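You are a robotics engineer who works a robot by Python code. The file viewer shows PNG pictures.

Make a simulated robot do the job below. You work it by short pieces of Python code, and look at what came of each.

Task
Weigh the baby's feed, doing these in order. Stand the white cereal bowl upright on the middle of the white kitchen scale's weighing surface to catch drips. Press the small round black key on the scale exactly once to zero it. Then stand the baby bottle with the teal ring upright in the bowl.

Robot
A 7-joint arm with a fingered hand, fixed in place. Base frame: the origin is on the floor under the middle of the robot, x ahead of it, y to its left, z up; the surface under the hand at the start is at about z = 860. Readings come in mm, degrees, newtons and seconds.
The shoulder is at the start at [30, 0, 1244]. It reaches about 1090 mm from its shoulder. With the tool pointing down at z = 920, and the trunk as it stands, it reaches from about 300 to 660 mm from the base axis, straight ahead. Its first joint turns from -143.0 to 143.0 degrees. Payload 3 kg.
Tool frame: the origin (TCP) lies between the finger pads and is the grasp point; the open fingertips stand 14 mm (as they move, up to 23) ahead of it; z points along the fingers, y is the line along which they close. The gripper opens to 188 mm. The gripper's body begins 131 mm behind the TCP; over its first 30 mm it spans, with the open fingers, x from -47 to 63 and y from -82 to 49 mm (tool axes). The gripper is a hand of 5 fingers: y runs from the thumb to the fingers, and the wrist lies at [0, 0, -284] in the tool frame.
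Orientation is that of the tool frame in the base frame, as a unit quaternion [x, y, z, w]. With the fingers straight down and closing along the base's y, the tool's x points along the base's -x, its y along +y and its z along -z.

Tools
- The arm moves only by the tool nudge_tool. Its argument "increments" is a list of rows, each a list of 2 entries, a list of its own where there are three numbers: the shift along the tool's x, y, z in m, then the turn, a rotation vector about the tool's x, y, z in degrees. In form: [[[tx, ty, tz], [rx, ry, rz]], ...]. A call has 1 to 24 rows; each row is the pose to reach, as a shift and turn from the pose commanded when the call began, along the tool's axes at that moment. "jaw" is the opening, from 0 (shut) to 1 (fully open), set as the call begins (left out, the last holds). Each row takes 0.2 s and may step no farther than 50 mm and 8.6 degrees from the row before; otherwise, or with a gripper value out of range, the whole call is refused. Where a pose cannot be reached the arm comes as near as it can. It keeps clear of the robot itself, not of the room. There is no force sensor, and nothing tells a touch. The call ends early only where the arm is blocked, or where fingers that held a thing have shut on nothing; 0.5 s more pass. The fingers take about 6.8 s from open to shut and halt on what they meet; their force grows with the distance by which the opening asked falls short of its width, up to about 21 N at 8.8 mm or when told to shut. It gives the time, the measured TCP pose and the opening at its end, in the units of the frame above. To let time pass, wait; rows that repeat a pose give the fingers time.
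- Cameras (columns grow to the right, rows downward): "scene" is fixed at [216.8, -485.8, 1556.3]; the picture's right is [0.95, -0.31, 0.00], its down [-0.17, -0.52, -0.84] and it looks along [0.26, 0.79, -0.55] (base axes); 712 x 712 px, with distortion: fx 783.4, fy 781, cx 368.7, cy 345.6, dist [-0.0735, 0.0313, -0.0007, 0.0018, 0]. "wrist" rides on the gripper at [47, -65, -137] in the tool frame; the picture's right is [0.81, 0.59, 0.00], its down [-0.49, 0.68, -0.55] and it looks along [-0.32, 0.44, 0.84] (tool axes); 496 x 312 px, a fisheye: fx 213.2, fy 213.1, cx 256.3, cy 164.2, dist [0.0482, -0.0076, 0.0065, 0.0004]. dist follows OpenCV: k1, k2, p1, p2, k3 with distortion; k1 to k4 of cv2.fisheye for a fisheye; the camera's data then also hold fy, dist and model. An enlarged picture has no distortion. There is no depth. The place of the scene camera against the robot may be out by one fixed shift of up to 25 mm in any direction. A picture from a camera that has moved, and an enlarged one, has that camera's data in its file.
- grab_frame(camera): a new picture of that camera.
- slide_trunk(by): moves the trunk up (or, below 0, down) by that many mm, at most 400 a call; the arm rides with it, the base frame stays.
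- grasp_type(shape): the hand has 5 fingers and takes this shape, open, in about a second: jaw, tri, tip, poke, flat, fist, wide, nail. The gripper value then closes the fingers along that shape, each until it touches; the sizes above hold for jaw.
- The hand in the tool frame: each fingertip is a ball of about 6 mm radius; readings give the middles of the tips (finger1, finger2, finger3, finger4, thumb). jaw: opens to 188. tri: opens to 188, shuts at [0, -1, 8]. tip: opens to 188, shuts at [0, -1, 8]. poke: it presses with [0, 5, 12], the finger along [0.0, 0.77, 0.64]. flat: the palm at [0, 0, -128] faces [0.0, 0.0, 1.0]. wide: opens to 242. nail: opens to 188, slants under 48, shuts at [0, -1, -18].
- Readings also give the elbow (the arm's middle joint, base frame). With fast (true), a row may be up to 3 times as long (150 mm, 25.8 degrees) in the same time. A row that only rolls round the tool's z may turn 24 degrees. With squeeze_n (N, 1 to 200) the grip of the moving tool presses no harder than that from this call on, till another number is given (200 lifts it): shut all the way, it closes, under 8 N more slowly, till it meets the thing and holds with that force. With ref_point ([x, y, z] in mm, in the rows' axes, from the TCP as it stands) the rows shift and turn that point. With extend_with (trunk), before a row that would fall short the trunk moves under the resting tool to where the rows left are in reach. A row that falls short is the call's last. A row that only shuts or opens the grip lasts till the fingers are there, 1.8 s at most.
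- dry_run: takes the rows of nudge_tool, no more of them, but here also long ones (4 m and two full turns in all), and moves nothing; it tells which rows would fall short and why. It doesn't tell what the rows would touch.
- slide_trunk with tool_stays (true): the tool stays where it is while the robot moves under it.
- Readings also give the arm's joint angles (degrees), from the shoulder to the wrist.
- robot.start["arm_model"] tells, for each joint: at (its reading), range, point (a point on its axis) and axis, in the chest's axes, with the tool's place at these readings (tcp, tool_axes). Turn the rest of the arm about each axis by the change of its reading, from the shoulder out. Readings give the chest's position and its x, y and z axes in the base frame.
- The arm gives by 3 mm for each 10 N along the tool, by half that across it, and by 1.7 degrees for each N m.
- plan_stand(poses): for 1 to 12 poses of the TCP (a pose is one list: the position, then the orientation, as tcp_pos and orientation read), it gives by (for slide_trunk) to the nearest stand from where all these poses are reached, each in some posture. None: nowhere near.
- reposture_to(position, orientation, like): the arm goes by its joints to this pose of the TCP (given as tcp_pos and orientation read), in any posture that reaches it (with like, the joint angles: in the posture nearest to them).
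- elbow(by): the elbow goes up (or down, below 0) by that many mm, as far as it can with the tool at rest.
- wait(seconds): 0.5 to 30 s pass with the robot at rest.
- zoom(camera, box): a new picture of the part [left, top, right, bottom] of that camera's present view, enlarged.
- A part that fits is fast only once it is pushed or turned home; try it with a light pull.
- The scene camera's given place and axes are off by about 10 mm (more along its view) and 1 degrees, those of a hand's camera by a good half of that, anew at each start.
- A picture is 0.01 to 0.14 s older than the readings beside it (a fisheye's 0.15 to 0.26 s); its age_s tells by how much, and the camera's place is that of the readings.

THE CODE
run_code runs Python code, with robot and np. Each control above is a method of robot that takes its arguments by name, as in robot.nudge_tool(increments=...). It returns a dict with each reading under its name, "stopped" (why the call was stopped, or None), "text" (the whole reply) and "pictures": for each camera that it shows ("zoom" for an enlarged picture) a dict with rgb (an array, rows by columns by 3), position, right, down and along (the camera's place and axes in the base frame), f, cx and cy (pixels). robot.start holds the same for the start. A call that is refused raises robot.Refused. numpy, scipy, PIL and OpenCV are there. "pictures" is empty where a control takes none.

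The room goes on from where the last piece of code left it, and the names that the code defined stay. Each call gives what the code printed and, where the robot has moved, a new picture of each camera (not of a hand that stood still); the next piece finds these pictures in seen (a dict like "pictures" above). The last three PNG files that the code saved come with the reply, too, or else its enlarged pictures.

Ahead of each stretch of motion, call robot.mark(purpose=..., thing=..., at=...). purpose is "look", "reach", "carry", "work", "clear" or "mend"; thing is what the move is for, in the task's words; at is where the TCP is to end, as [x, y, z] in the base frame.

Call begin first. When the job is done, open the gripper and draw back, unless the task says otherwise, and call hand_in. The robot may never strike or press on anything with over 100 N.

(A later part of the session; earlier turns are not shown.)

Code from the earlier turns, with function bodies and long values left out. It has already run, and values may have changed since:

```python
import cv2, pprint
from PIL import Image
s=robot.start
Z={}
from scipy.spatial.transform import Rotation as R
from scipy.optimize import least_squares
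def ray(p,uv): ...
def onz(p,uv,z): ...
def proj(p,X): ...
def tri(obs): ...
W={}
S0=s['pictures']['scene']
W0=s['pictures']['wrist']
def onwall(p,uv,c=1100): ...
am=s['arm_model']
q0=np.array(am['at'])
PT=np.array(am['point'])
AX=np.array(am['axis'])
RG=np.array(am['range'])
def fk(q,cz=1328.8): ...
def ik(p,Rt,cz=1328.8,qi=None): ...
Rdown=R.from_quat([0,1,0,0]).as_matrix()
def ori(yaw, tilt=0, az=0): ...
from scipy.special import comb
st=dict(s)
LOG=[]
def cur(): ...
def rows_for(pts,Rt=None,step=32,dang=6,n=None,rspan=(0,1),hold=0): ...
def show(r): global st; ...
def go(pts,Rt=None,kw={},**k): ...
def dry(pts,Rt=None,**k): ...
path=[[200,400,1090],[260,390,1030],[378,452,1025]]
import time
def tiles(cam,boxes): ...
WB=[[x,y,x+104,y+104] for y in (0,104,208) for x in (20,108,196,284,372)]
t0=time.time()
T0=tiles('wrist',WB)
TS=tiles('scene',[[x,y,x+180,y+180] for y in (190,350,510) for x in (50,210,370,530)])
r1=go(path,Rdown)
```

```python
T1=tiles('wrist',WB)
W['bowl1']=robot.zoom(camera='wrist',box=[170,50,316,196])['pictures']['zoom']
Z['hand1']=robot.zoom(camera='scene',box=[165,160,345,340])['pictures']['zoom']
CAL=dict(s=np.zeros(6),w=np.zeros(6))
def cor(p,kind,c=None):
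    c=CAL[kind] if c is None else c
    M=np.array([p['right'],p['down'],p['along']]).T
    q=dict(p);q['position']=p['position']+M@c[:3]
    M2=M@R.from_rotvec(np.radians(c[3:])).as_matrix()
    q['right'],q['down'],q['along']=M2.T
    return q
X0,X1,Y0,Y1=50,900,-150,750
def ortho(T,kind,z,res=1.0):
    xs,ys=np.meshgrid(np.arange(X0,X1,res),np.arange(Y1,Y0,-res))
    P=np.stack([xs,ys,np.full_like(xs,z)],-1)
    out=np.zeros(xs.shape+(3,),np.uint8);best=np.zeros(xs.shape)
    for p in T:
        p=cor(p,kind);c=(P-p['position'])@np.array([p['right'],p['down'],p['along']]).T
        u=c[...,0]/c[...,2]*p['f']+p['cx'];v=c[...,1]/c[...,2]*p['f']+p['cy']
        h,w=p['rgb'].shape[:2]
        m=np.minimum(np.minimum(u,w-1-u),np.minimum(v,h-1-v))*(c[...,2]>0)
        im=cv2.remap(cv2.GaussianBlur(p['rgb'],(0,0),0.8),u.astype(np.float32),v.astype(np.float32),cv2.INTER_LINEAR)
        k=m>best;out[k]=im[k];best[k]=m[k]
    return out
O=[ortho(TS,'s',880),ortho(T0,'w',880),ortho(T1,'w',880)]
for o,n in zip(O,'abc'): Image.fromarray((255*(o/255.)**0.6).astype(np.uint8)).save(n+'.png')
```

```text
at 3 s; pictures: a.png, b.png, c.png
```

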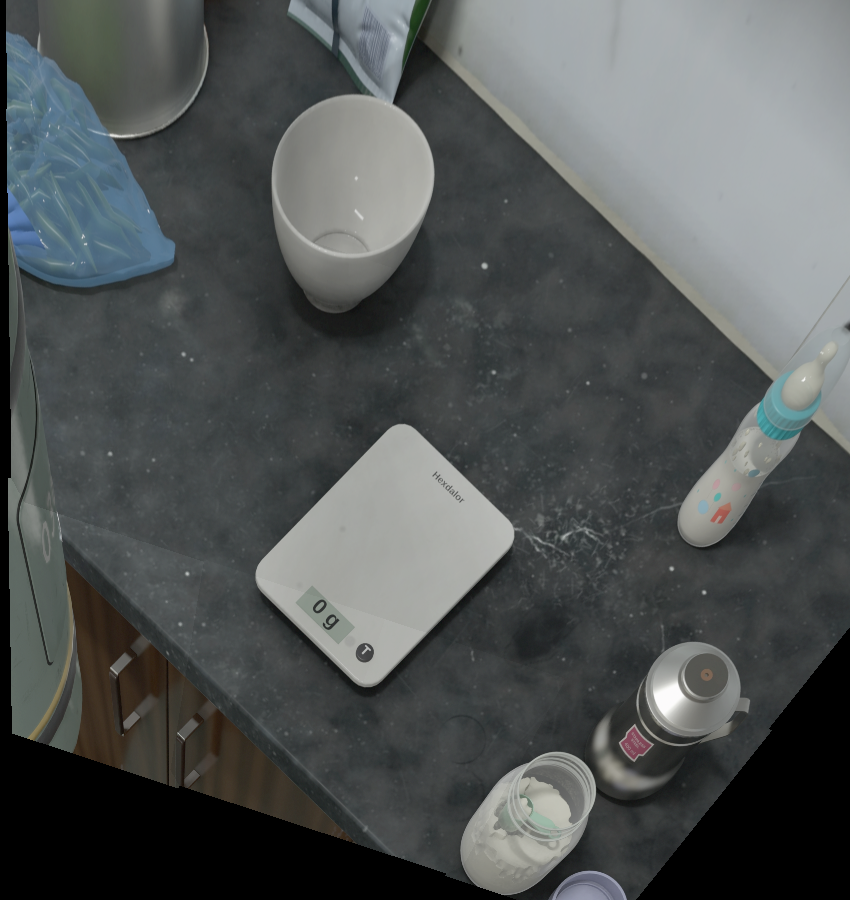

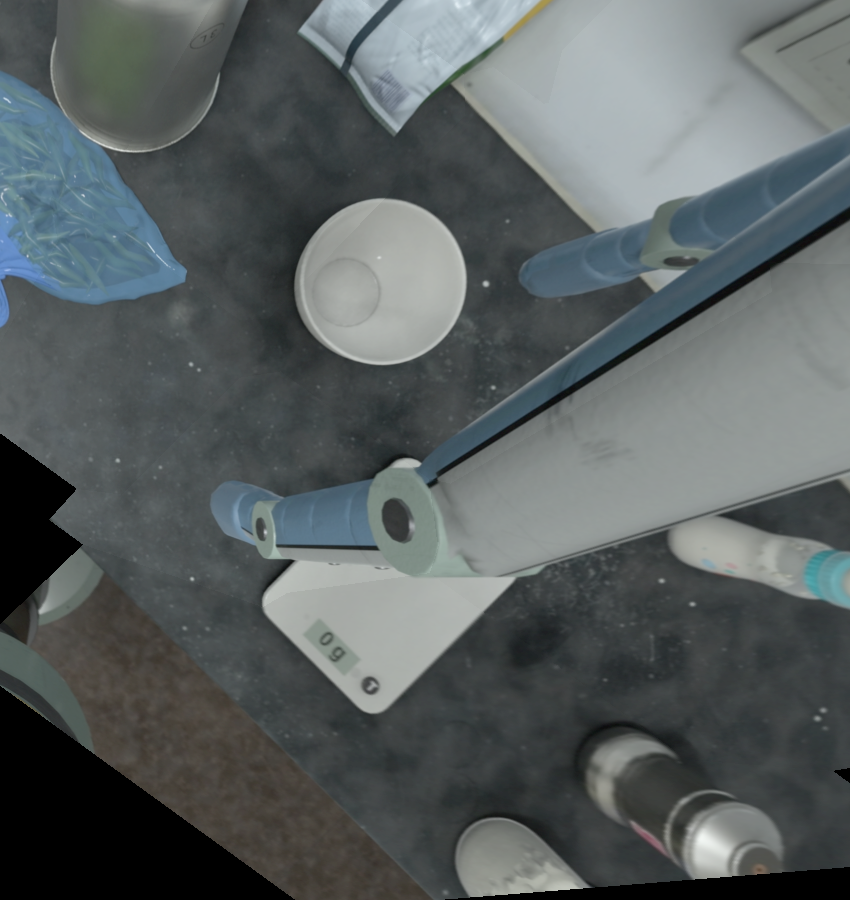

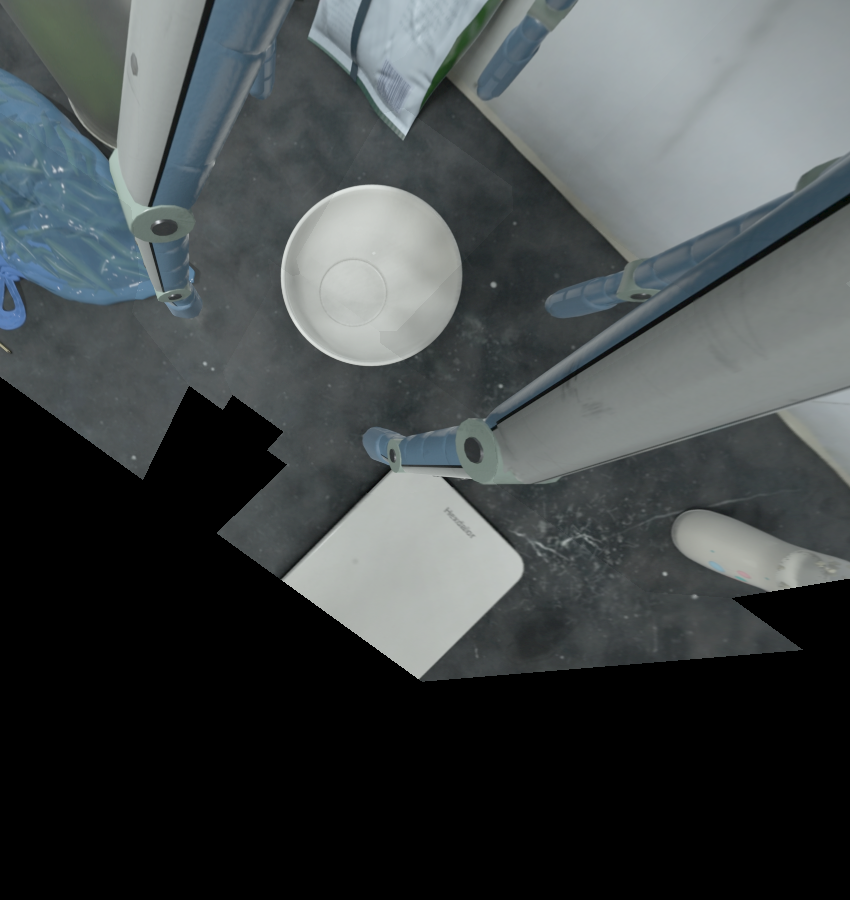

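```python
def refine(o,u,r=4):
    g=o.astype(float).mean(2);x,y=u
    w=g[y-r:y+r+1,x-r:x+r+1];w=np.clip(w-(np.median(w)+w.max())/2*1.0+0.15*(w.max()-np.median(w)),0,None)
    yy,xx=np.mgrid[-r:r+1,-r:r+1];return x+(w*xx).sum()/w.sum(),y+(w*yy).sum()/w.sum()
VIEWS={'s':(TS[0],'s'),'w0':(T0[0],'w'),'w1':(T1[0],'w')}
def camdir(p,X):
    c=np.array([p['right'],p['down'],p['along']])@(np.array(X)-p['position']);return c/np.linalg.norm(c)
def pixdir(p,uv): return np.array([p['right'],p['down'],p['along']])@ray(p,uv)[0]
sp=[[(484,266),(486,284),(493,285)],[(506,201),(507,221),(514,223)],[(494,372),(493,388),(500,386)],[(184,354),(191,364),(205,364)],[(192,360),(199,370),(213,368)],[(110,454),(118,460),(134,457)],[(671,568),(661,580),(665,573)],[(704,592),(692,604),(695,596)],[(187,574),(192,579),None]]
PTS=[]
for row in sp:
    ob={}
    for u,o,v in zip(row,O,['s','w0','w1']):
        if u is None: continue
        x,y=refine(o,u);X=[X0+x,Y1-y,880];ob[v]=camdir(VIEWS[v][0],X)
    PTS.append(dict(ob=ob,X=np.array(X,float),table=True))
r1=LOG[-1]
def tipsw(r): return np.array(r['fingertips'])@R.from_quat(r['orientation']).as_matrix().T+r['tcp_pos']
im=Z['hand1']['rgb'].copy();print(proj(Z['hand1'],tipsw(r1)),Z['hand1']['f'])
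Image.fromarray((255*(im/255.)**0.7).astype(np.uint8)).save('a.png')
WT=tiles('wrist',[[x-26,y-26,x+26,y+26] for x,y in [(345,40),(358,182),(253,236),(146,182),(158,42)]])
ims=[]
for p,t in zip(WT,tipsw(r1)):
    im=(255*(p['rgb']/255.)**0.7).astype(np.uint8);u=proj(p,t)[0];print(u,p['f']);cv2.circle(im,tuple(int(x) for x in u),4,(255,0,0),1);ims.append(im)
ims.append(W['bowl1']['rgb'])
Image.fromarray(np.vstack([np.hstack(ims[:3]),np.hstack(ims[3:])])).save('b.png')
```

```text
[[146.547 638.56 ]
 [200.957 474.663]
 [511.876 428.224]
 [684.064 553.797]
 [467.043 698.656]] 3060.3
[219.706 297.374] 1196.7
[248.646 213.184] 1599.3
[270.906 195.498] 1811.3
[321.524 202.751] 1539.1
[341.915 283.37 ] 1173.8
at 3 s; pictures: a.png, b.png
```

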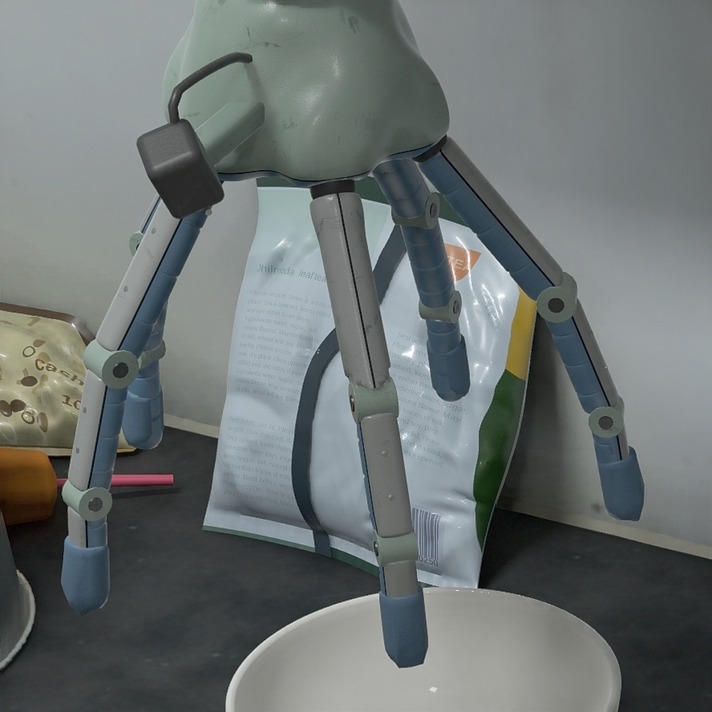

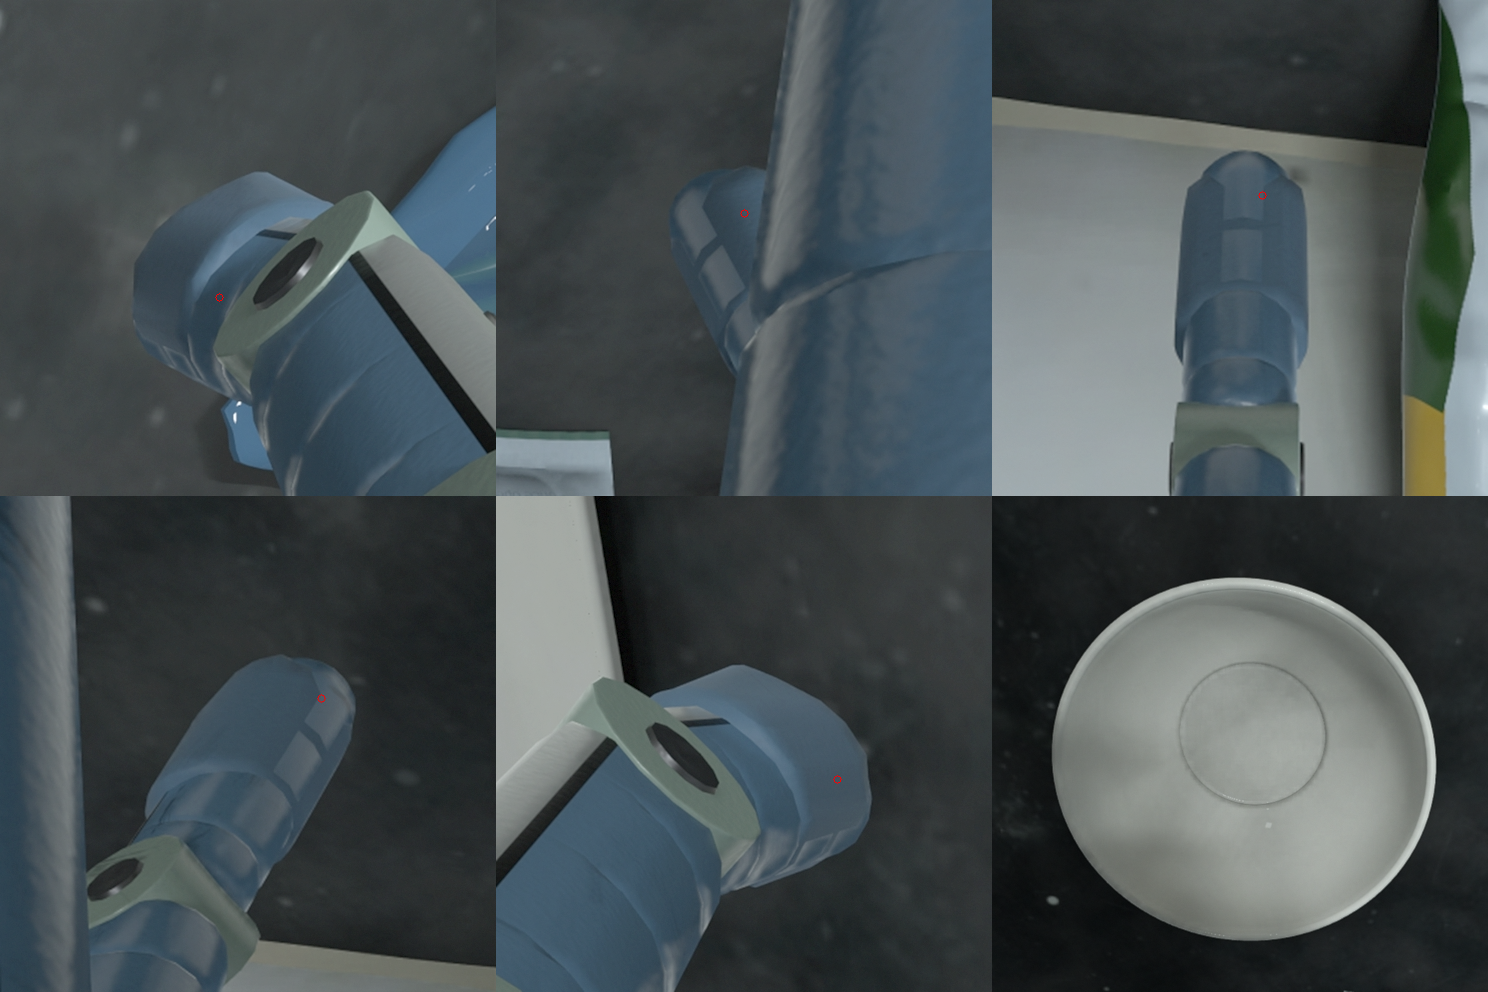

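```python
FIX=[]  # (view, camdir, known point, sigma mm)
for i,u in zip([1,2,3,4],[(90,478),(421,441),(549,532),(269,649)]): FIX.append(('s',pixdir(Z['hand'],u),tipsw(s)[i],1.2))
for i,u in enumerate([(89,596),(146,433),(451,385),(623,502),(406,649)]): FIX.append(('s',pixdir(Z['hand1'],u),tipsw(r1)[i],1.2))
for i,u in zip([1,2,3],[(220,215),(253,198),(312,206)]): FIX.append(('w1',pixdir(WT[i],u),tipsw(r1)[i],0.7))
def addpt(obs,table=False,name=None):
    X,_=tri([(cor(p,VIEWS[v][1]),u) for v,p,u in obs])
    PTS.append(dict(ob={v:pixdir(p,u) for v,p,u in obs},X=X,table=table,name=name))
for a,b in [([206,401],[315,225]),([349,453],[238,211]),([320,499],[226,172]),([173,444],[304,187])]:
    addpt([('s',Z['scale'],a),('w0',W['scale'],b)],name='lcd')
VD={}
def vcam(v,cs=None,cw=None,dv=None):
    p,k=VIEWS[v];c=(CAL['s'] if cs is None else cs) if k=='s' else (CAL['w'] if cw is None else cw)+(VD.get(v,np.zeros(6)) if dv is None else dv)
    q=cor(p,k,c);return q['position'],np.array([q['right'],q['down'],q['along']])
def BA():
    global ZT
    wv=[v for v in VIEWS if v!='s'];nv=len(wv)
    def f(x):
        cs,cw,zt=x[:6],x[6:12],x[12];dv=x[13:13+6*nv].reshape(-1,6);P=x[13+6*nv:].reshape(-1,3)
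        C={v:vcam(v,cs,cw,dv[wv.index(v)] if v!='s' else None) for v in VIEWS}
        r=[cs/np.array([15,15,18,1,1,1]),cw/np.array([4,4,5,.6,.6,.6]),[(zt-860)/20],(dv/np.array([.5,.5,.5,.08,.08,.08])).ravel()]
        for pt,X in zip(PTS,P):
            for v,d in pt['ob'].items():
                o,M=C[v];r.append(np.cross(M@(X-o),d)/0.5)
            if pt['table']: r.append([(X[2]-zt)/0.2])
        for v,d,X,sg in FIX:
            o,M=C[v];r.append(np.cross(M@(X-o),d)/sg)
        return np.concatenate(r)
    x0=np.r_[CAL['s'],CAL['w'],870,np.zeros(6*nv),np.concatenate([p['X'] for p in PTS])]
    r=least_squares(f,x0,loss='soft_l1',f_scale=2);x=r.x
    sd=np.sqrt(np.diag(np.linalg.inv(r.jac.T@r.jac)))
    CAL['s'],CAL['w'],ZT=x[:6],x[6:12],x[12]
    for i,v in enumerate(wv): VD[v]=x[13+6*i:19+6*i]
    for p,X in zip(PTS,x[13+6*nv:].reshape(-1,3)):
        p['X']=X
        if p.get('name'): print(p['name'],X)
    print('cal',CAL,'zt',ZT,'sd',sd[:13],'rms',np.sqrt((r.fun**2).mean()),'max',abs(r.fun).max(),VD)
BA()
def C(p,v): return cor(p,'s') if v=='s' else cor(p,'w',CAL['w']+VD.get(v,np.zeros(6)))
def outline(p,thr):
    g=cv2.GaussianBlur(p['rgb'].min(2),(0,0),1)
    cs,_=cv2.findContours((g>thr).astype(np.uint8),cv2.RETR_EXTERNAL,cv2.CHAIN_APPROX_NONE)
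    return max(cs,key=cv2.contourArea)[:,0].astype(float)
e1=outline(W['bowl1'],90)[::15]
e0=outline(W['bowl'],80)[::15];e0=e0[(e0[:,0]<200)|(e0[:,1]>300)]
es=np.array([[109,322],[125,274],[175,227],[250,191],[330,174],[410,170],[490,179],[560,205],[605,246],[620,287]])
def fitcirc(obs,x0):
    def f(x): return np.concatenate([np.linalg.norm(onz(p,e,x[2])[:,:2]-x[:2],axis=1)-x[3] for p,e in obs])
    r=least_squares(f,x0);return r.x,np.sqrt((r.fun**2).mean())
print(fitcirc([(C(W['bowl1'],'w1'),e1),(C(W['bowl'],'w0'),e0),(C(Z['bowl'],'s'),es)],[380,450,950,70]))
print(fitcirc([(C(W['bowl1'],'w1'),e1),(C(W['bowl'],'w0'),e0)],[380,450,950,70]))
print('key',tri([(C(Z['scale'],'s'),[398,495]),(C(W['scale'],'w0'),[196,184])]))
print('teat',tri([(C(Z['bottle'],'s'),[397,137]),(C(W['bottle'],'w0'),[222,293])]))
```

```text
lcd [371.665 130.719 878.678]
lcd [413.827  88.633 879.188]
lcd [396.849  71.671 878.543]
lcd [354.521 113.591 879.313]
cal {'s': array([ 12.422,  13.725, -22.352,  -0.263,   0.575,   0.592]), 'w': array([ 3.386, -0.043, -1.268,  0.01 , -0.353, -0.116])} zt 860.8551598396899 sd [3.912 2.06  2.342 0.102 0.193 0.104 0.827 0.944 0.92  0.172 0.119 0.158
 1.021] rms 0.3683552723160879 max 1.4424366259555064 {'w0': array([-0.171,  0.303,  0.185, -0.105, -0.022, -0.046]), 'w1': array([ 0.222, -0.303, -0.198,  0.106,  0.015,  0.044])}
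(array([403.034, 460.01 , 928.163,  75.029]), np.float64(0.3460747724694364))
(array([402.469, 459.687, 929.508,  74.631]), np.float64(0.299904597546584))
key (array([422.843,  62.135, 881.059]), [0.2, 0.2])
teat (array([772.057, 202.771, 995.866]), [0.0, 0.0])
at 3 s; pictures: none, as the robot has not moved
```

```python
ps=C(Z['scale'],'s');e=outline(Z['scale'],80)
E=onz(ps,e,878)[:,:2].astype(np.float32)
rect=cv2.minAreaRect(E);print('scale',rect,cv2.boxPoints(rect))
BOWL=np.array([403.,460.])
path=[[403,460,1000],[403,460,925]]
rows,P=rows_for(path,Rdown,step=20)
d=robot.dry_run(increments=rows);print(d['text'])
if 'every row is in reach' in d['text']:
    robot.mark(purpose='reach',thing='white cereal bowl',at=path[-1])
    r2=go(path,Rdown,kw=dict(jaw=0.94),step=20)
    robot.zoom(camera='scene',box=[190,240,350,400])
```

```text
scale ((443.9311218261719, 160.822021484375), (222.43960571289062, 169.44607543945312), 44.856529235839844) [[305.332 142.433]
 [424.848  22.317]
 [582.53  179.211]
 [463.014 299.327]]
every row is in reach
fingertips at the last pose, as now bent (base frame): [[309.0, 431.0, 918.0], [345.0, 543.0, 918.0], [463.0, 543.0, 918.0], [499.0, 431.0, 918.0], [404.0, 362.0, 918.0]]
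{'stopped': None, 't': 5.2, 'tcp_pos': [404.0, 463.4, 926.5], 'orientation': [0.0, 1.0, 0.0, 0.0], 'opening': 176.1, 'shape': 'jaw', 'fingertips': [[90.0, -28.9, 7.0], [54.6, 76.0, 7.7], [-54.6, 76.0, 8.4], [-89.0, -29.5, 7.7], [-0.2, -95.4, 7.7]], 'joint angles': [-51.1, 29.3, 0.0, 8.5, 0.0, 19.5, -39.0], 'elbow': [302.5, 338.3, 1378.2], "joints allow a turn about the tool's z of": [140.0, -140.0], 'trunk travel left (down, up)': [-352.0, 138.0], 'chest position': [-0.5, 0.6, 1328.8]}
at 5 s; pictures: scene, wrist, 074_zoom.png
```

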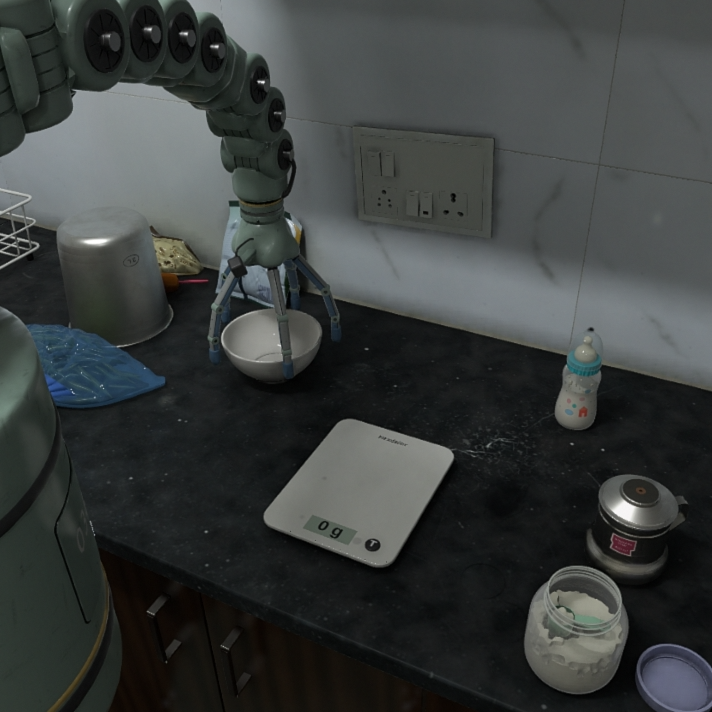

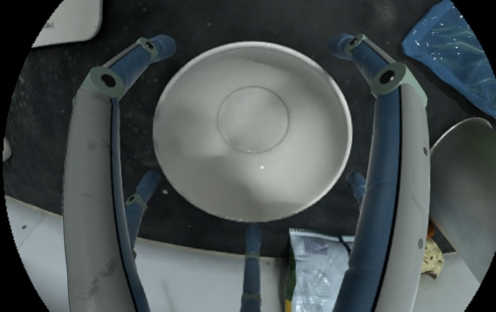

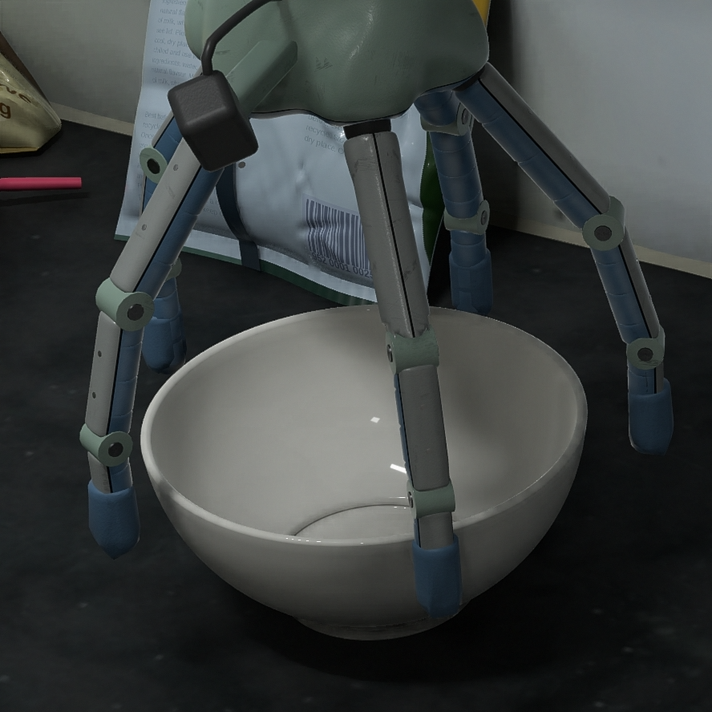

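```python
Mw=np.array([W0['right'],W0['down'],W0['along']]).T
Rtc=Rdown.T@Mw;ptc=Rdown.T@(W0['position']-s['tcp_pos']);print(ptc)
def tcp_of(p):
    Rt=R.from_matrix(np.array([p['right'],p['down'],p['along']]).T@Rtc.T).as_matrix();return p['position']-Rt@ptc,Rt
g=robot.grab_frame(camera='wrist');print(g['text'])
W2=g['pictures']['wrist'];VIEWS['w2']=(W2,'w')
for p in (W0,T0[0],T1[0],WT[0],W2): print(tcp_of(p)[0],R.from_matrix(Rdown.T@tcp_of(p)[1]).as_rotvec(degrees=True))
W['bowl2']=robot.zoom(camera='wrist',box=[143,22,363,242])['pictures']['zoom']
print(robot.dry_run(increments=[[[0,0,0],[0,0,0]]])['text'])
im=W['bowl2']['rgb'].copy()
e2=outline(W['bowl2'],105)[::15]
for u in e2: cv2.circle(im,tuple(int(x) for x in u),1,(255,0,0),1)
Image.fromarray(im).save('a.png')
print(fitcirc([(C(W['bowl1'],'w1'),e1),(C(W['bowl2'],'w2'),e2)],[380,450,950,70]))
print(fitcirc([(C(W['bowl2'],'w2'),e2),(C(Z['bowl'],'s'),es)],[380,450,950,70]))
```

```text
[  47.7  -65.8 -135.7]
taken
[ 170.7  441.4 1217.5] [ 0.  0. -0.]
[ 170.7  441.4 1217.5] [ 0.  0. -0.]
[ 378.648  452.358 1024.643] [ 0.087  0.069 -0.077]
[ 378.648  452.358 1024.643] [ 0.087  0.069 -0.077]
[406.43  464.154 926.318] [ 0.022  0.068 -0.008]
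every row is in reach
fingertips at the last pose, as now bent (base frame): [[314.0, 433.0, 919.0], [349.0, 538.0, 918.0], [459.0, 538.0, 918.0], [493.0, 433.0, 918.0], [404.0, 367.0, 918.0]]
(array([390.438, 450.207, 955.288,  56.573]), np.float64(10.515304694598457))
(array([385.981, 445.4  , 954.446,  49.626]), np.float64(9.403232311294751))
at 5 s; pictures: scene, wrist, a.png
```

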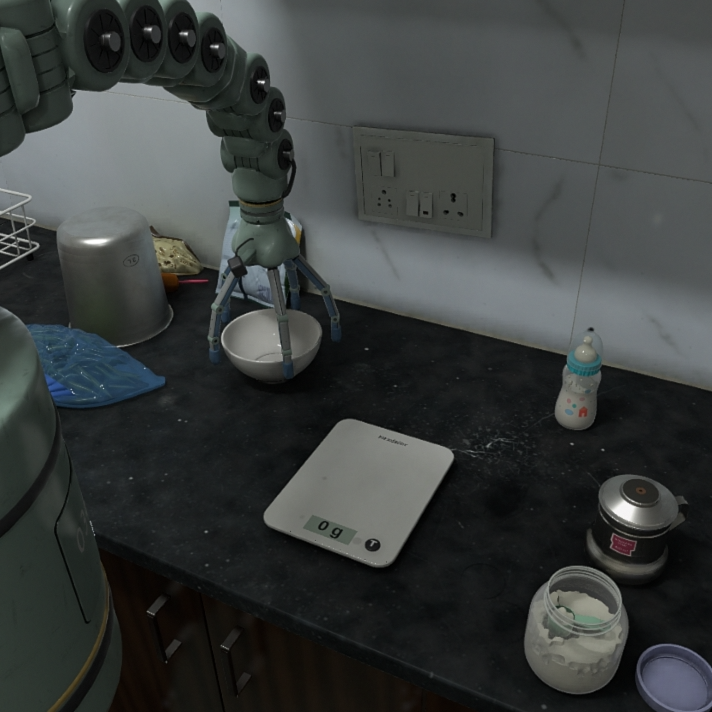

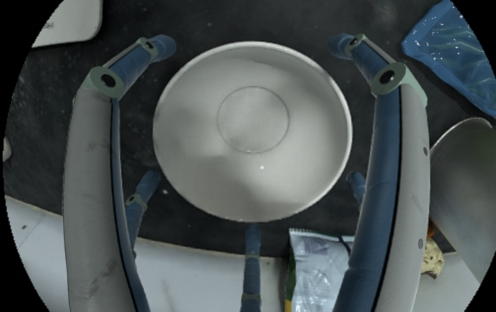

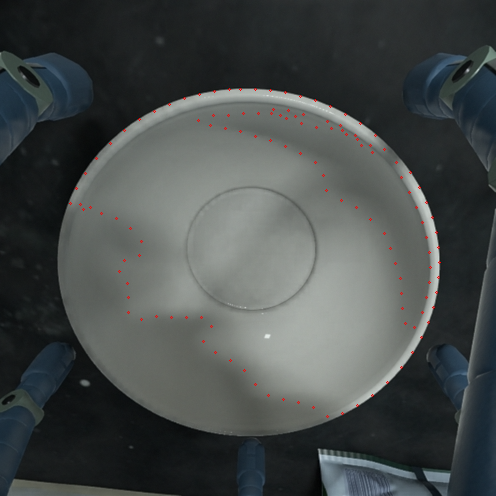

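```python
from scipy.ndimage import map_coordinates,gaussian_filter1d
def tips_at(r,p):
    t,Rt=tcp_of(p);return np.array(r['fingertips'])@Rt.T+t
FIX=FIX[:4];tp=tips_at(r1,T1[0])
for i,u in enumerate([(89,596),(146,433),(451,385),(623,502),(406,649)]): FIX.append(('s',pixdir(Z['hand1'],u),tp[i],1.2))
for i,u in zip([1,2,3],[(220,215),(253,198),(312,206)]): FIX.append(('w1',pixdir(WT[i],u),tp[i],0.7))
PTS[0]['ob']['w2']=pixdir(W['bowl2'],refine(W['bowl2']['rgb'],(84,382),6))
BA()
def rimedge(p,c,rad,angs=range(0,360,6),span=8):
    g=p['rgb'].min(2).astype(float);out=[]
    for a in np.radians(list(angs)):
        rr=np.linspace(rad-span,rad+span,81)
        uv=proj(p,np.array(c)+rr[:,None]*[np.cos(a),np.sin(a),0])
        v=gaussian_filter1d(map_coordinates(g,uv[:,::-1].T,order=1),1.5,order=1)
        out.append(uv[np.argmin(v)])
    return np.array(out)
e2=rimedge(C(W['bowl2'],'w2'),[403,460,928],75)
print(fitcirc([(C(W['bowl1'],'w1'),e1),(C(W['bowl2'],'w2'),e2)],[380,450,950,70]))
print(fitcirc([(C(W['bowl2'],'w2'),e2),(C(Z['bowl'],'s'),es)],[380,450,950,70]))
ps=C(Z['scale'],'s');e=outline(Z['scale'],80)
E=onz(ps,e,878)[:,:2].astype(np.float32)
rect=cv2.minAreaRect(E);print('scale',rect,cv2.boxPoints(rect))
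print('key',tri([(C(Z['scale'],'s'),[398,495]),(C(W['scale'],'w0'),[196,184])]))
print('teat',tri([(C(Z['bottle'],'s'),[397,137]),(C(W['bottle'],'w0'),[222,293])]))
```

```text
lcd [372.821 133.234 878.515]
lcd [414.984  91.151 879.047]
lcd [397.988  74.18  878.389]
lcd [355.659 116.094 879.137]
cal {'s': array([ 10.868,  13.004, -20.576,  -0.217,   0.674,   0.533]), 'w': array([ 4.135,  2.15 ,  0.028, -0.03 , -0.316, -0.127])} zt 860.7142919438829 sd [3.879 2.054 2.339 0.101 0.19  0.103 0.766 0.84  0.912 0.169 0.119 0.157
 1.017] rms 0.3941579555448837 max 1.333348907957902 {'w0': array([-0.247,  0.224,  0.047, -0.107, -0.052, -0.042]), 'w1': array([-0.039, -0.167, -0.209,  0.097, -0.005,  0.045]), 'w2': array([ 0.358, -0.021,  0.16 ,  0.005,  0.051, -0.004])}
(array([403.898, 461.885, 930.129,  74.51 ]), np.float64(0.419867637723018))
(array([405.045, 462.475, 927.963,  75.664]), np.float64(0.3916789579934509))
scale ((445.0933837890625, 163.22650146484375), (222.851318359375, 169.42813110351562), 44.8583984375) [[306.355 144.681]
 [425.863  24.582]
 [583.831 181.772]
 [464.324 301.871]]
key (array([423.989,  64.651, 880.92 ]), [0.0, 0.0])
teat (array([773.435, 205.375, 996.091]), [0.0, 0.0])
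at 5 s; pictures: none, as the robot has not moved
```

```python
CMD=[np.array([403.8,462.3,925.6]),Rdown.copy()]
def cur(): return CMD[0].copy(),CMD[1].copy()
def send(rows,**kw):
    p0,R0=cur();r=robot.nudge_tool(increments=rows,**kw);show(r)
    if r['stopped'] is None:
        CMD[0]=p0+R0@np.array(rows[-1][0])*1000;CMD[1]=R0@R.from_rotvec(rows[-1][1],degrees=True).as_matrix()
    else:
        print('STOPPED',r['text']);CMD[0]=np.array(r['tcp_pos']);CMD[1]=R.from_quat(r['orientation']).as_matrix()
    return r
def go(pts,Rt=None,kw={},**k): return send(rows_for(pts,Rt,**k)[0],**kw)
robot.mark(purpose='reach',thing='white cereal bowl',at=[403,461,922])
r3=go([[403,461,922]],n=2,hold=6,kw=dict(jaw=0,squeeze_n=16))
robot.zoom(camera='scene',box=[190,240,350,400])
```

```text
{'stopped': None, 't': 7.3, 'tcp_pos': [403.1, 460.7, 922.0], 'orientation': [0.0, 1.0, 0.0, 0.0], 'opening': 138.1, 'shape': 'jaw', 'fingertips': [[71.1, -23.5, 7.5], [44.2, 60.1, 7.9], [-43.2, 59.0, 7.5], [-70.3, -22.6, 7.0], [0.0, -76.3, 7.2]], 'joint angles': [-51.0, 29.3, 0.0, 8.7, 0.0, 19.1, -39.0], 'elbow': [303.8, 339.1, 1374.1], "joints allow a turn about the tool's z of": [140.0, -140.0], 'trunk travel left (down, up)': [-352.0, 138.0], 'chest position': [-0.4, 0.7, 1328.7]}
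at 7 s; pictures: scene, wrist, 081_zoom.png
```

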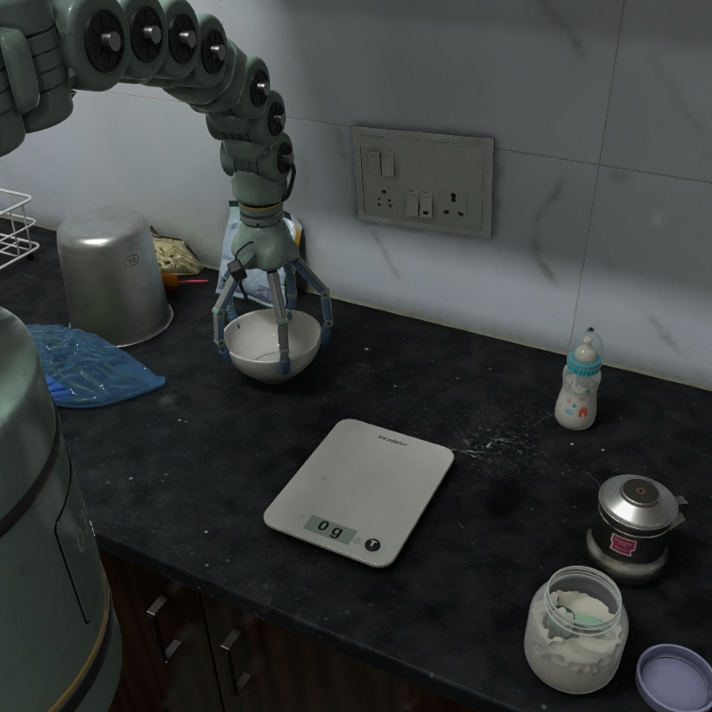

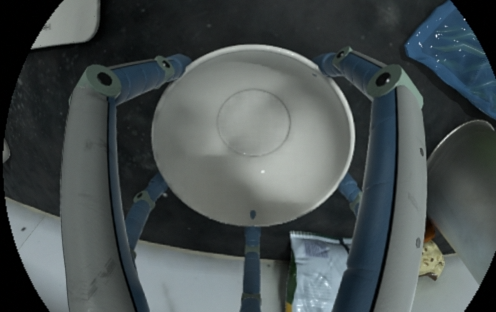

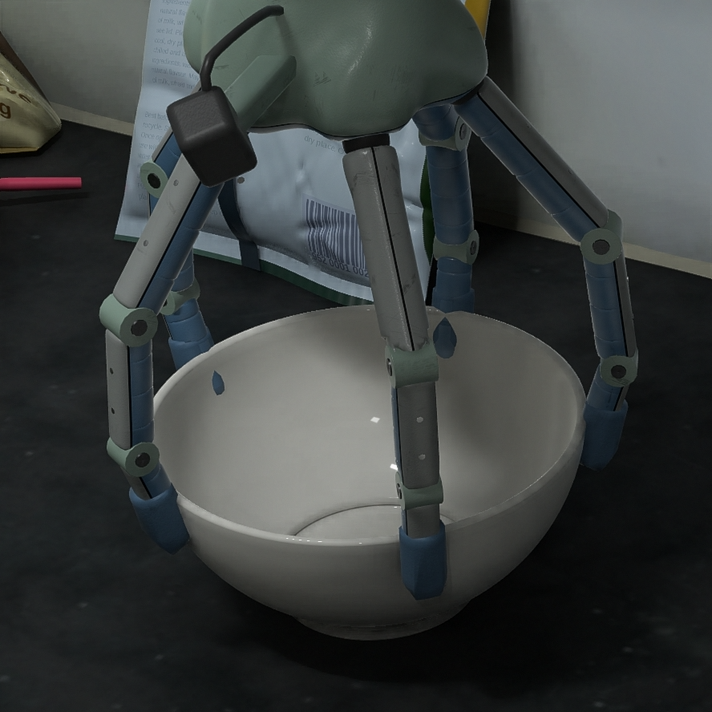

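```python
def rows_poly(ctrl,Rt=None,step=30,n=None,rspan=(0,1),hold=0,dang=6):
    # smooth B-spline through a control polygon
    from scipy.interpolate import BSpline
    p0,R0=cur();Rt=R0 if Rt is None else Rt
    Cc=np.array([p0]+[np.array(p,float) for p in ctrl]);k=min(2,len(Cc)-1)
    B=BSpline(np.r_[[0]*k,np.linspace(0,1,len(Cc)-k+1),[1]*k],Cc,k)(np.linspace(0,1,600))
    L=np.r_[0,np.cumsum(np.linalg.norm(np.diff(B,axis=0),axis=1))]
    rv=R.from_matrix(R0.T@Rt).as_rotvec(degrees=True)
    if n is None: n=int(min(24,max(2,np.ceil(1.4*L[-1]/step),np.ceil(1.4*np.linalg.norm(rv)/dang/(rspan[1]-rspan[0])))))
    t=np.arange(1,n+1)/n;e=0.2*t+0.8*(3*t*t-2*t**3)
    P=np.stack([np.interp(e*L[-1],L,B[:,j]) for j in range(3)],1)
    er=np.clip((e-rspan[0])/(rspan[1]-rspan[0]),0,1)
    rows=[[list(map(float,R0.T@(p-p0)/1000)),list(map(float,rv*a))] for p,a in zip(P,er)]
    return rows+[rows[-1]]*hold,P
def ok(rows):
    d=robot.dry_run(increments=rows);print(d['text']);return 'every row is in reach' in d['text']
rows,P=rows_poly([[403,461,1000],[451,169,1005],[451,169,955]]);print(P)
if ok(rows):
    robot.mark(purpose='carry',thing='white cereal bowl',at=[451,169,940])
    r4=send(rows)
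    Z['b4']=robot.zoom(camera='scene',box=[260,350,480,570])['pictures']['zoom']
```

```text
[[ 403.051  460.691  929.014]
 [ 403.407  458.524  941.035]
 [ 404.503  451.86   956.306]
 [ 406.706  438.453  971.645]
 [ 409.964  418.639  984.123]
 [ 413.95   394.386  992.925]
 [ 418.378  367.45   998.496]
 [ 423.042  339.076 1001.508]
 [ 427.786  310.22  1002.568]
 [ 432.476  281.686 1002.333]
 [ 436.99   254.227 1000.756]
 [ 441.195  228.646  997.468]
 [ 444.934  205.902  992.005]
 [ 447.989  187.316  983.833]
 [ 450.034  174.878  972.951]
 [ 450.874  169.766  961.965]
 [ 451.     169.     955.   ]]
every row is in reach
fingertips at the last pose, as now bent (base frame): [[380.0, 145.0, 947.0], [407.0, 228.0, 947.0], [494.0, 227.0, 947.0], [521.0, 145.0, 948.0], [451.0, 92.0, 947.0]]
{'stopped': None, 't': 10.9, 'tcp_pos': [452.1, 168.4, 956.9], 'orientation': [0.0, 1.0, 0.0, -0.001], 'opening': 136.9, 'shape': 'jaw', 'fingertips': [[71.1, -23.5, 7.5], [44.2, 60.1, 7.9], [-43.2, 59.0, 7.5], [-70.3, -22.6, 7.0], [0.0, -76.3, 7.2]], 'joint angles': [-26.8, 20.2, 6.0, 23.7, -14.1, 8.2, -61.0], 'elbow': [384.5, 134.1, 1465.5], "joints allow a turn about the tool's z of": [260.0, -120.0], 'trunk travel left (down, up)': [-352.0, 138.0], 'chest position': [-0.2, 0.8, 1328.7]}
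at 11 s; pictures: scene, wrist, 085_zoom.png
```

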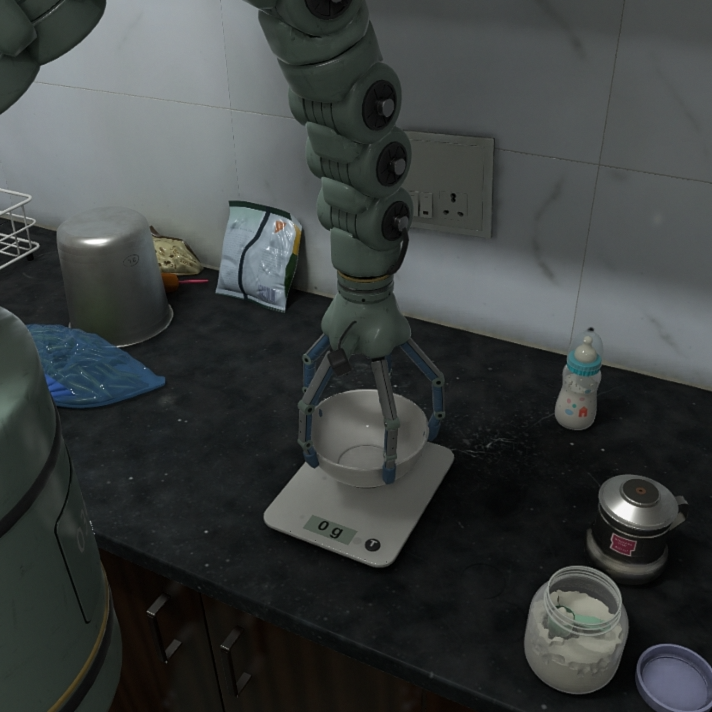

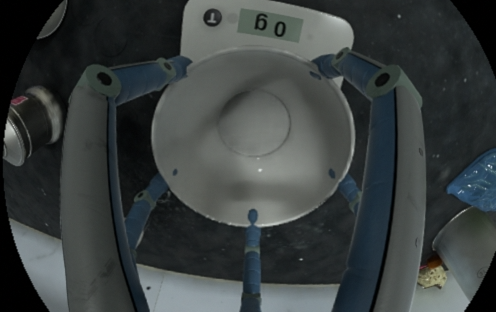

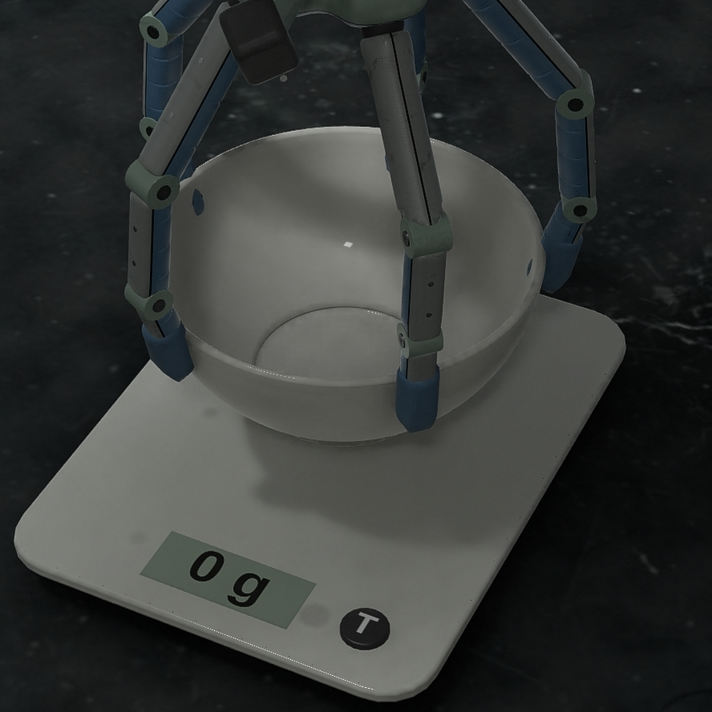

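```python
W['lcd4']=robot.zoom(camera='wrist',box=[190,0,315,125])['pictures']['zoom'];VIEWS['w4']=(W['lcd4'],'w')
Z['lcd']=robot.zoom(camera='scene',box=[290,480,400,590])['pictures']['zoom']
print(tcp_of(W['lcd4'])[0])
L=[p for p in PTS if p.get('name')=='lcd']
for p,v,n,sc in [(W['lcd4'],'w4','a',2),(Z['lcd'],'s','b',1)]:
    uv=proj(C(p,v),[q['X'] for q in L]+[[424,64.65,881]]);print(uv*sc)
    im=cv2.resize(p['rgb'],None,fx=sc,fy=sc,interpolation=cv2.INTER_CUBIC);im=(255*(im/255.)**0.7).astype(np.uint8)
    for u in uv: cv2.circle(im,tuple(int(round(x*sc)) for x in u),2,(255,0,0),1)
    Image.fromarray(im).save(n+'.png')
```

```text
[453.056 170.436 956.232]
[[808.278 419.789]
 [391.883 340.121]
 [411.19  115.58 ]
 [860.21  204.634]
 [208.012 188.312]]
[[152.852 223.785]
 [439.604 326.056]
 [379.35  419.8  ]
 [ 87.504 309.213]
 [534.962 411.485]]
at 11 s; pictures: a.png, b.png
```

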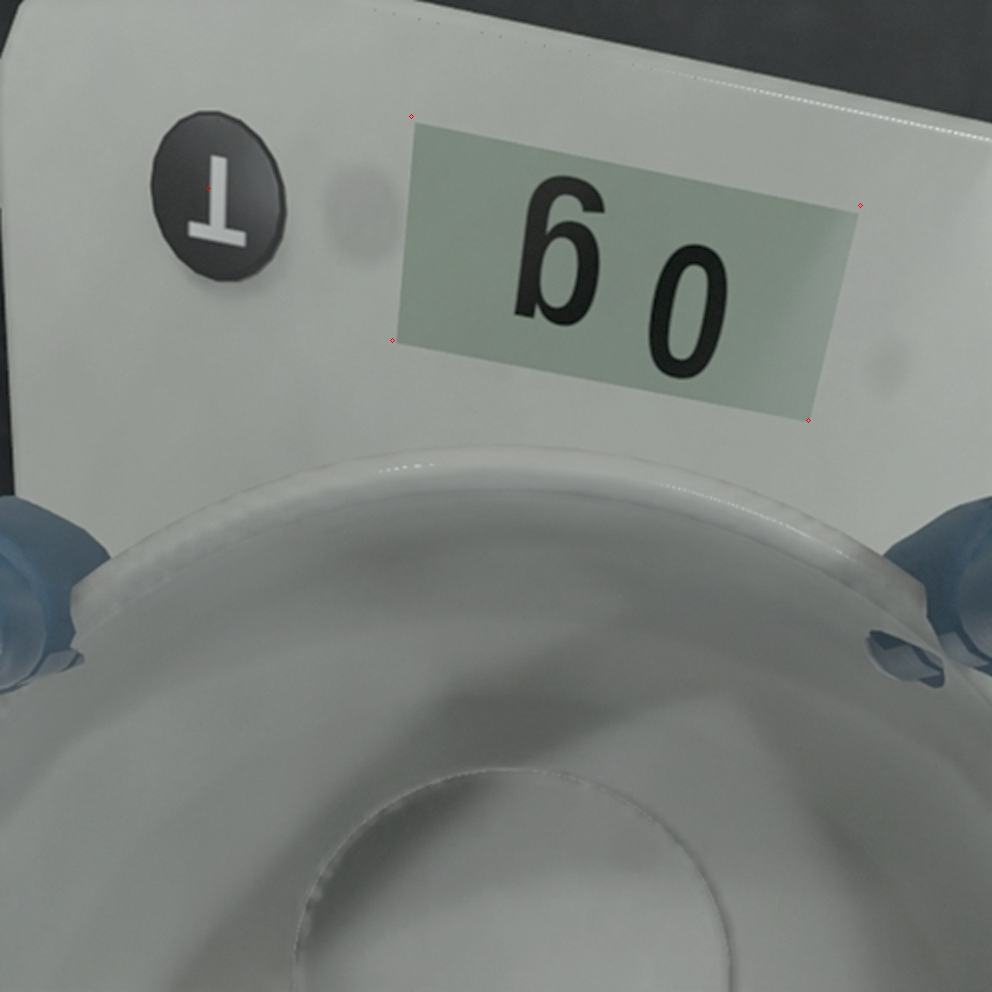

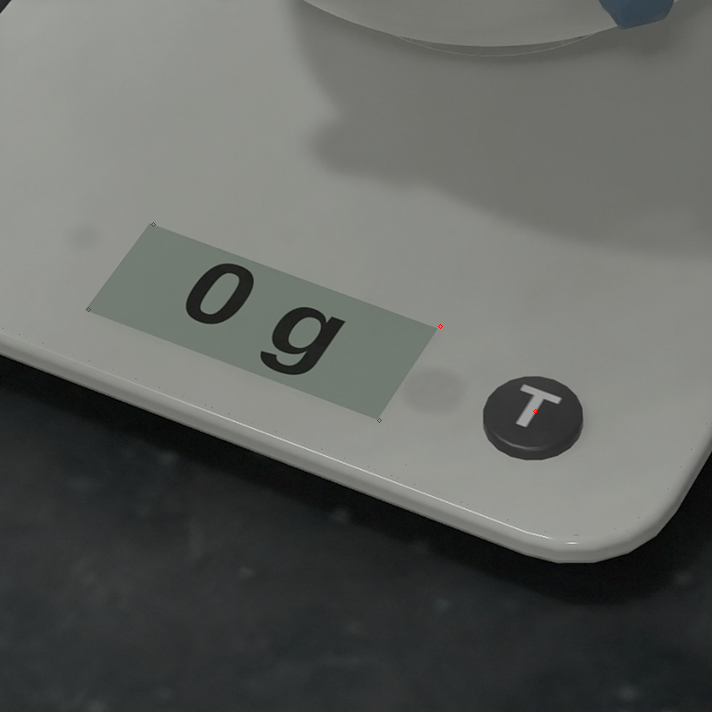

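```python
for q,u in zip(L,[(808,421),(397,342),(415,123),(858,213)]): q['ob']['w4']=pixdir(W['lcd4'],np.array(u)/2-0.25)
addpt([('s',Z['lcd'],(534,413)),('w4',W['lcd4'],(108.6,97.6)),('w0',W['scale'],(196.5,184))],name='key')
BA()
ZS=np.mean([q['X'][2] for q in L]);print('scale top',ZS,ZS-ZT)
zt=922+ZS-ZT-1.0
robot.mark(purpose='carry',thing='white cereal bowl',at=[450,168,zt])
r5=go([[450,168,zt]],n=5)
Z['b5']=robot.zoom(camera='scene',box=[260,350,480,570])['pictures']['zoom']
```

```text
lcd [372.832 133.225 878.406]
lcd [414.785  91.328 879.014]
lcd [397.996  74.457 878.221]
lcd [355.862 116.285 878.849]
key [423.736  65.095 880.428]
cal {'s': array([ 10.494,  13.349, -20.283,  -0.198,   0.691,   0.53 ]), 'w': array([ 3.963,  2.019, -0.219, -0.063, -0.284, -0.124])} zt 860.6596896819489 sd [2.972 1.971 1.886 0.099 0.156 0.082 0.701 0.783 0.87  0.166 0.102 0.122
 0.943] rms 0.3861940578234737 max 1.3910614166958424 {'w0': array([-0.282,  0.166,  0.117, -0.111, -0.052, -0.037]), 'w1': array([ 0.015, -0.156, -0.081,  0.087, -0.005,  0.047]), 'w2': array([ 0.422,  0.008,  0.18 ,  0.002,  0.059, -0.007]), 'w4': array([-0.077,  0.013, -0.22 ,  0.012, -0.006, -0.004])}
scale top 878.6224126392362 17.962722957287383
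{'stopped': None, 't': 12.2, 'tcp_pos': [449.8, 167.4, 938.9], 'orientation': [0.0, 1.0, 0.0, 0.0], 'opening': 136.8, 'shape': 'jaw', 'fingertips': [[71.1, -23.5, 7.5], [44.2, 60.1, 7.9], [-43.2, 59.0, 7.5], [-70.3, -22.6, 7.0], [0.0, -76.3, 7.2]], 'joint angles': [-26.8, 21.1, 6.0, 23.6, -14.1, 7.5, -60.9], 'elbow': [389.2, 134.8, 1450.1], "joints allow a turn about the tool's z of": [260.0, -120.0], 'trunk travel left (down, up)': [-352.0, 138.0], 'chest position': [-0.5, 0.6, 1328.8]}
at 12 s; pictures: scene, wrist, 090_zoom.png
```

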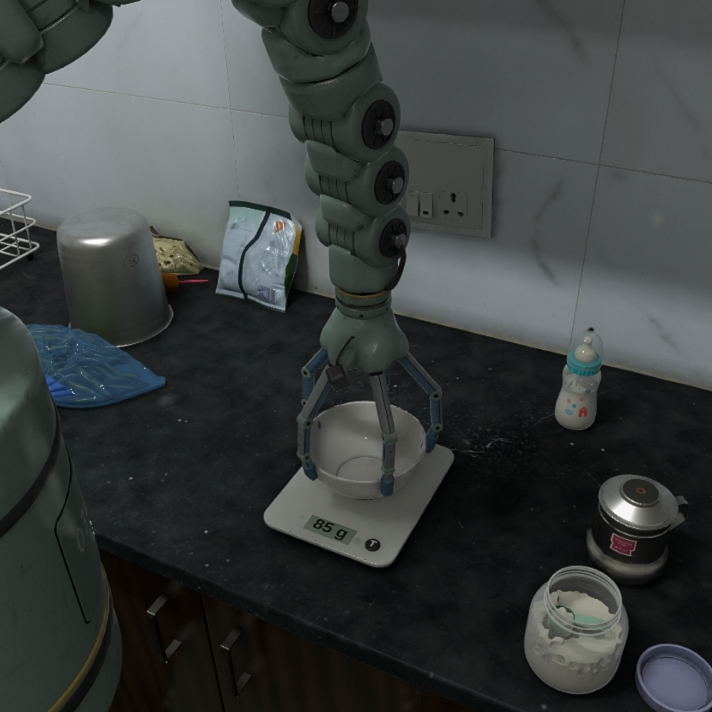

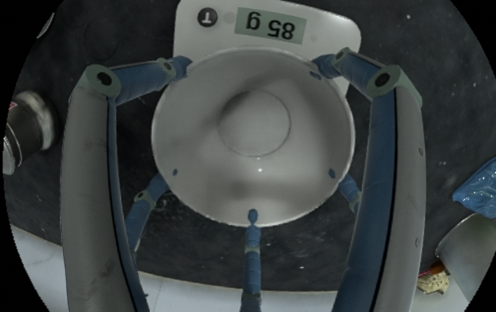

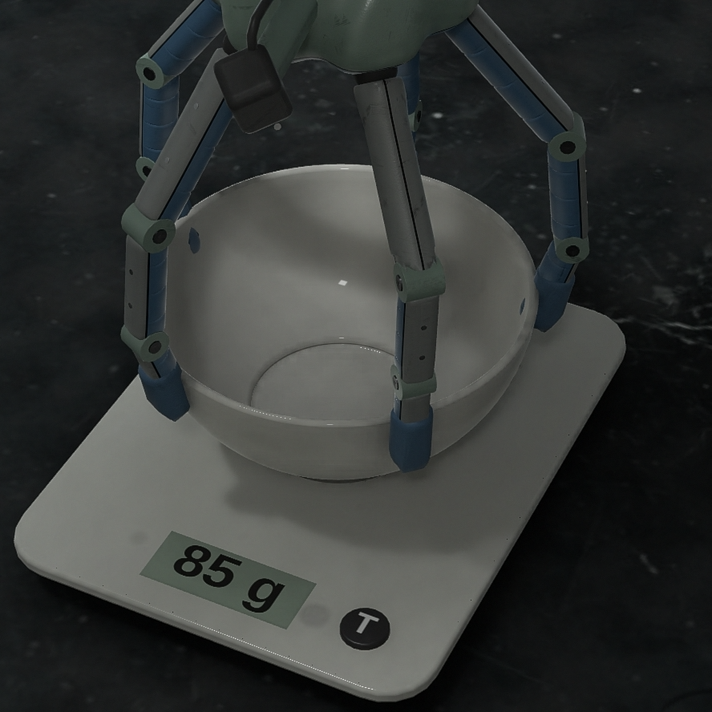

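```python
robot.mark(purpose='clear',thing='white cereal bowl',at=[420,60,1010])
r6=send([[[0,0,0],[0,0,0]]],jaw=0.92)
if r6['opening']>162:
    rows,P=rows_poly([[450,168,1005],[445,150,1012],[420,60,1010]]);print(P)
    r7=send(rows)
    robot.mark(purpose='reach',thing='small round black key',at=[420,60,1010])
    r8=robot.grasp_type(shape='poke');show(r8)
    Z['b8']=robot.zoom(camera='scene',box=[230,300,510,580])['pictures']['zoom']
```

```text
{'stopped': None, 't': 13.7, 'tcp_pos': [450.0, 167.5, 938.9], 'orientation': [0.0, 1.0, 0.0, 0.0], 'opening': 173.0, 'shape': 'jaw', 'fingertips': [[88.0, -29.0, 7.6], [54.5, 75.1, 8.5], [-54.2, 74.4, 8.2], [-88.9, -28.9, 8.0], [0.5, -93.0, 8.1]], 'joint angles': [-26.8, 21.1, 6.0, 23.6, -14.1, 7.5, -60.9], 'elbow': [389.2, 134.8, 1450.1], "joints allow a turn about the tool's z of": [260.0, -120.0], 'trunk travel left (down, up)': [-352.0, 138.0], 'chest position': [-0.5, 0.6, 1328.8]}
[[ 449.989  167.959  947.621]
 [ 449.886  167.59   964.312]
 [ 449.465  166.073  986.687]
 [ 446.932  156.955 1009.042]
 [ 439.716  130.977 1010.605]
 [ 432.789  106.041 1010.701]
 [ 426.785   84.425 1010.465]
 [ 422.317   68.341 1010.177]
 [ 420.      60.    1010.   ]]
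{'stopped': None, 't': 15.9, 'tcp_pos': [419.7, 60.0, 1011.4], 'orientation': [0.0, 1.0, 0.001, 0.001], 'opening': 173.0, 'shape': 'jaw', 'fingertips': [[88.0, -29.0, 7.6], [54.5, 75.1, 8.5], [-54.2, 74.4, 8.2], [-88.9, -28.9, 8.0], [0.5, -93.0, 8.1]], 'joint angles': [-11.1, 15.3, 4.9, 29.0, -21.6, 6.2, -65.5], 'elbow': [369.4, 31.1, 1523.0], "joints allow a turn about the tool's z of": [290.0, -130.0], 'trunk travel left (down, up)': [-352.0, 138.0], 'chest position': [-0.5, 0.5, 1328.8]}
{'stopped': None, 't': 17.5, 'tcp_pos': [419.3, 59.6, 1011.3], 'orientation': [0.0, 1.0, 0.0, 0.0], 'opening': 0.1, 'shape': 'poke', 'fingertips': [[13.2, -4.0, -46.0], [7.4, 11.0, -47.8], [-7.8, 12.8, -48.0], [-13.3, -4.6, -50.5], [0.1, 9.0, 6.3]], 'joint angles': [-11.1, 15.3, 4.9, 29.0, -21.6, 6.2, -65.5], 'elbow': [369.4, 31.1, 1523.0], 'trunk travel left (down, up)': [-352.0, 138.0], 'chest position': [-0.5, 0.6, 1328.8]}
at 17 s; pictures: scene, wrist, 095_zoom.png
```

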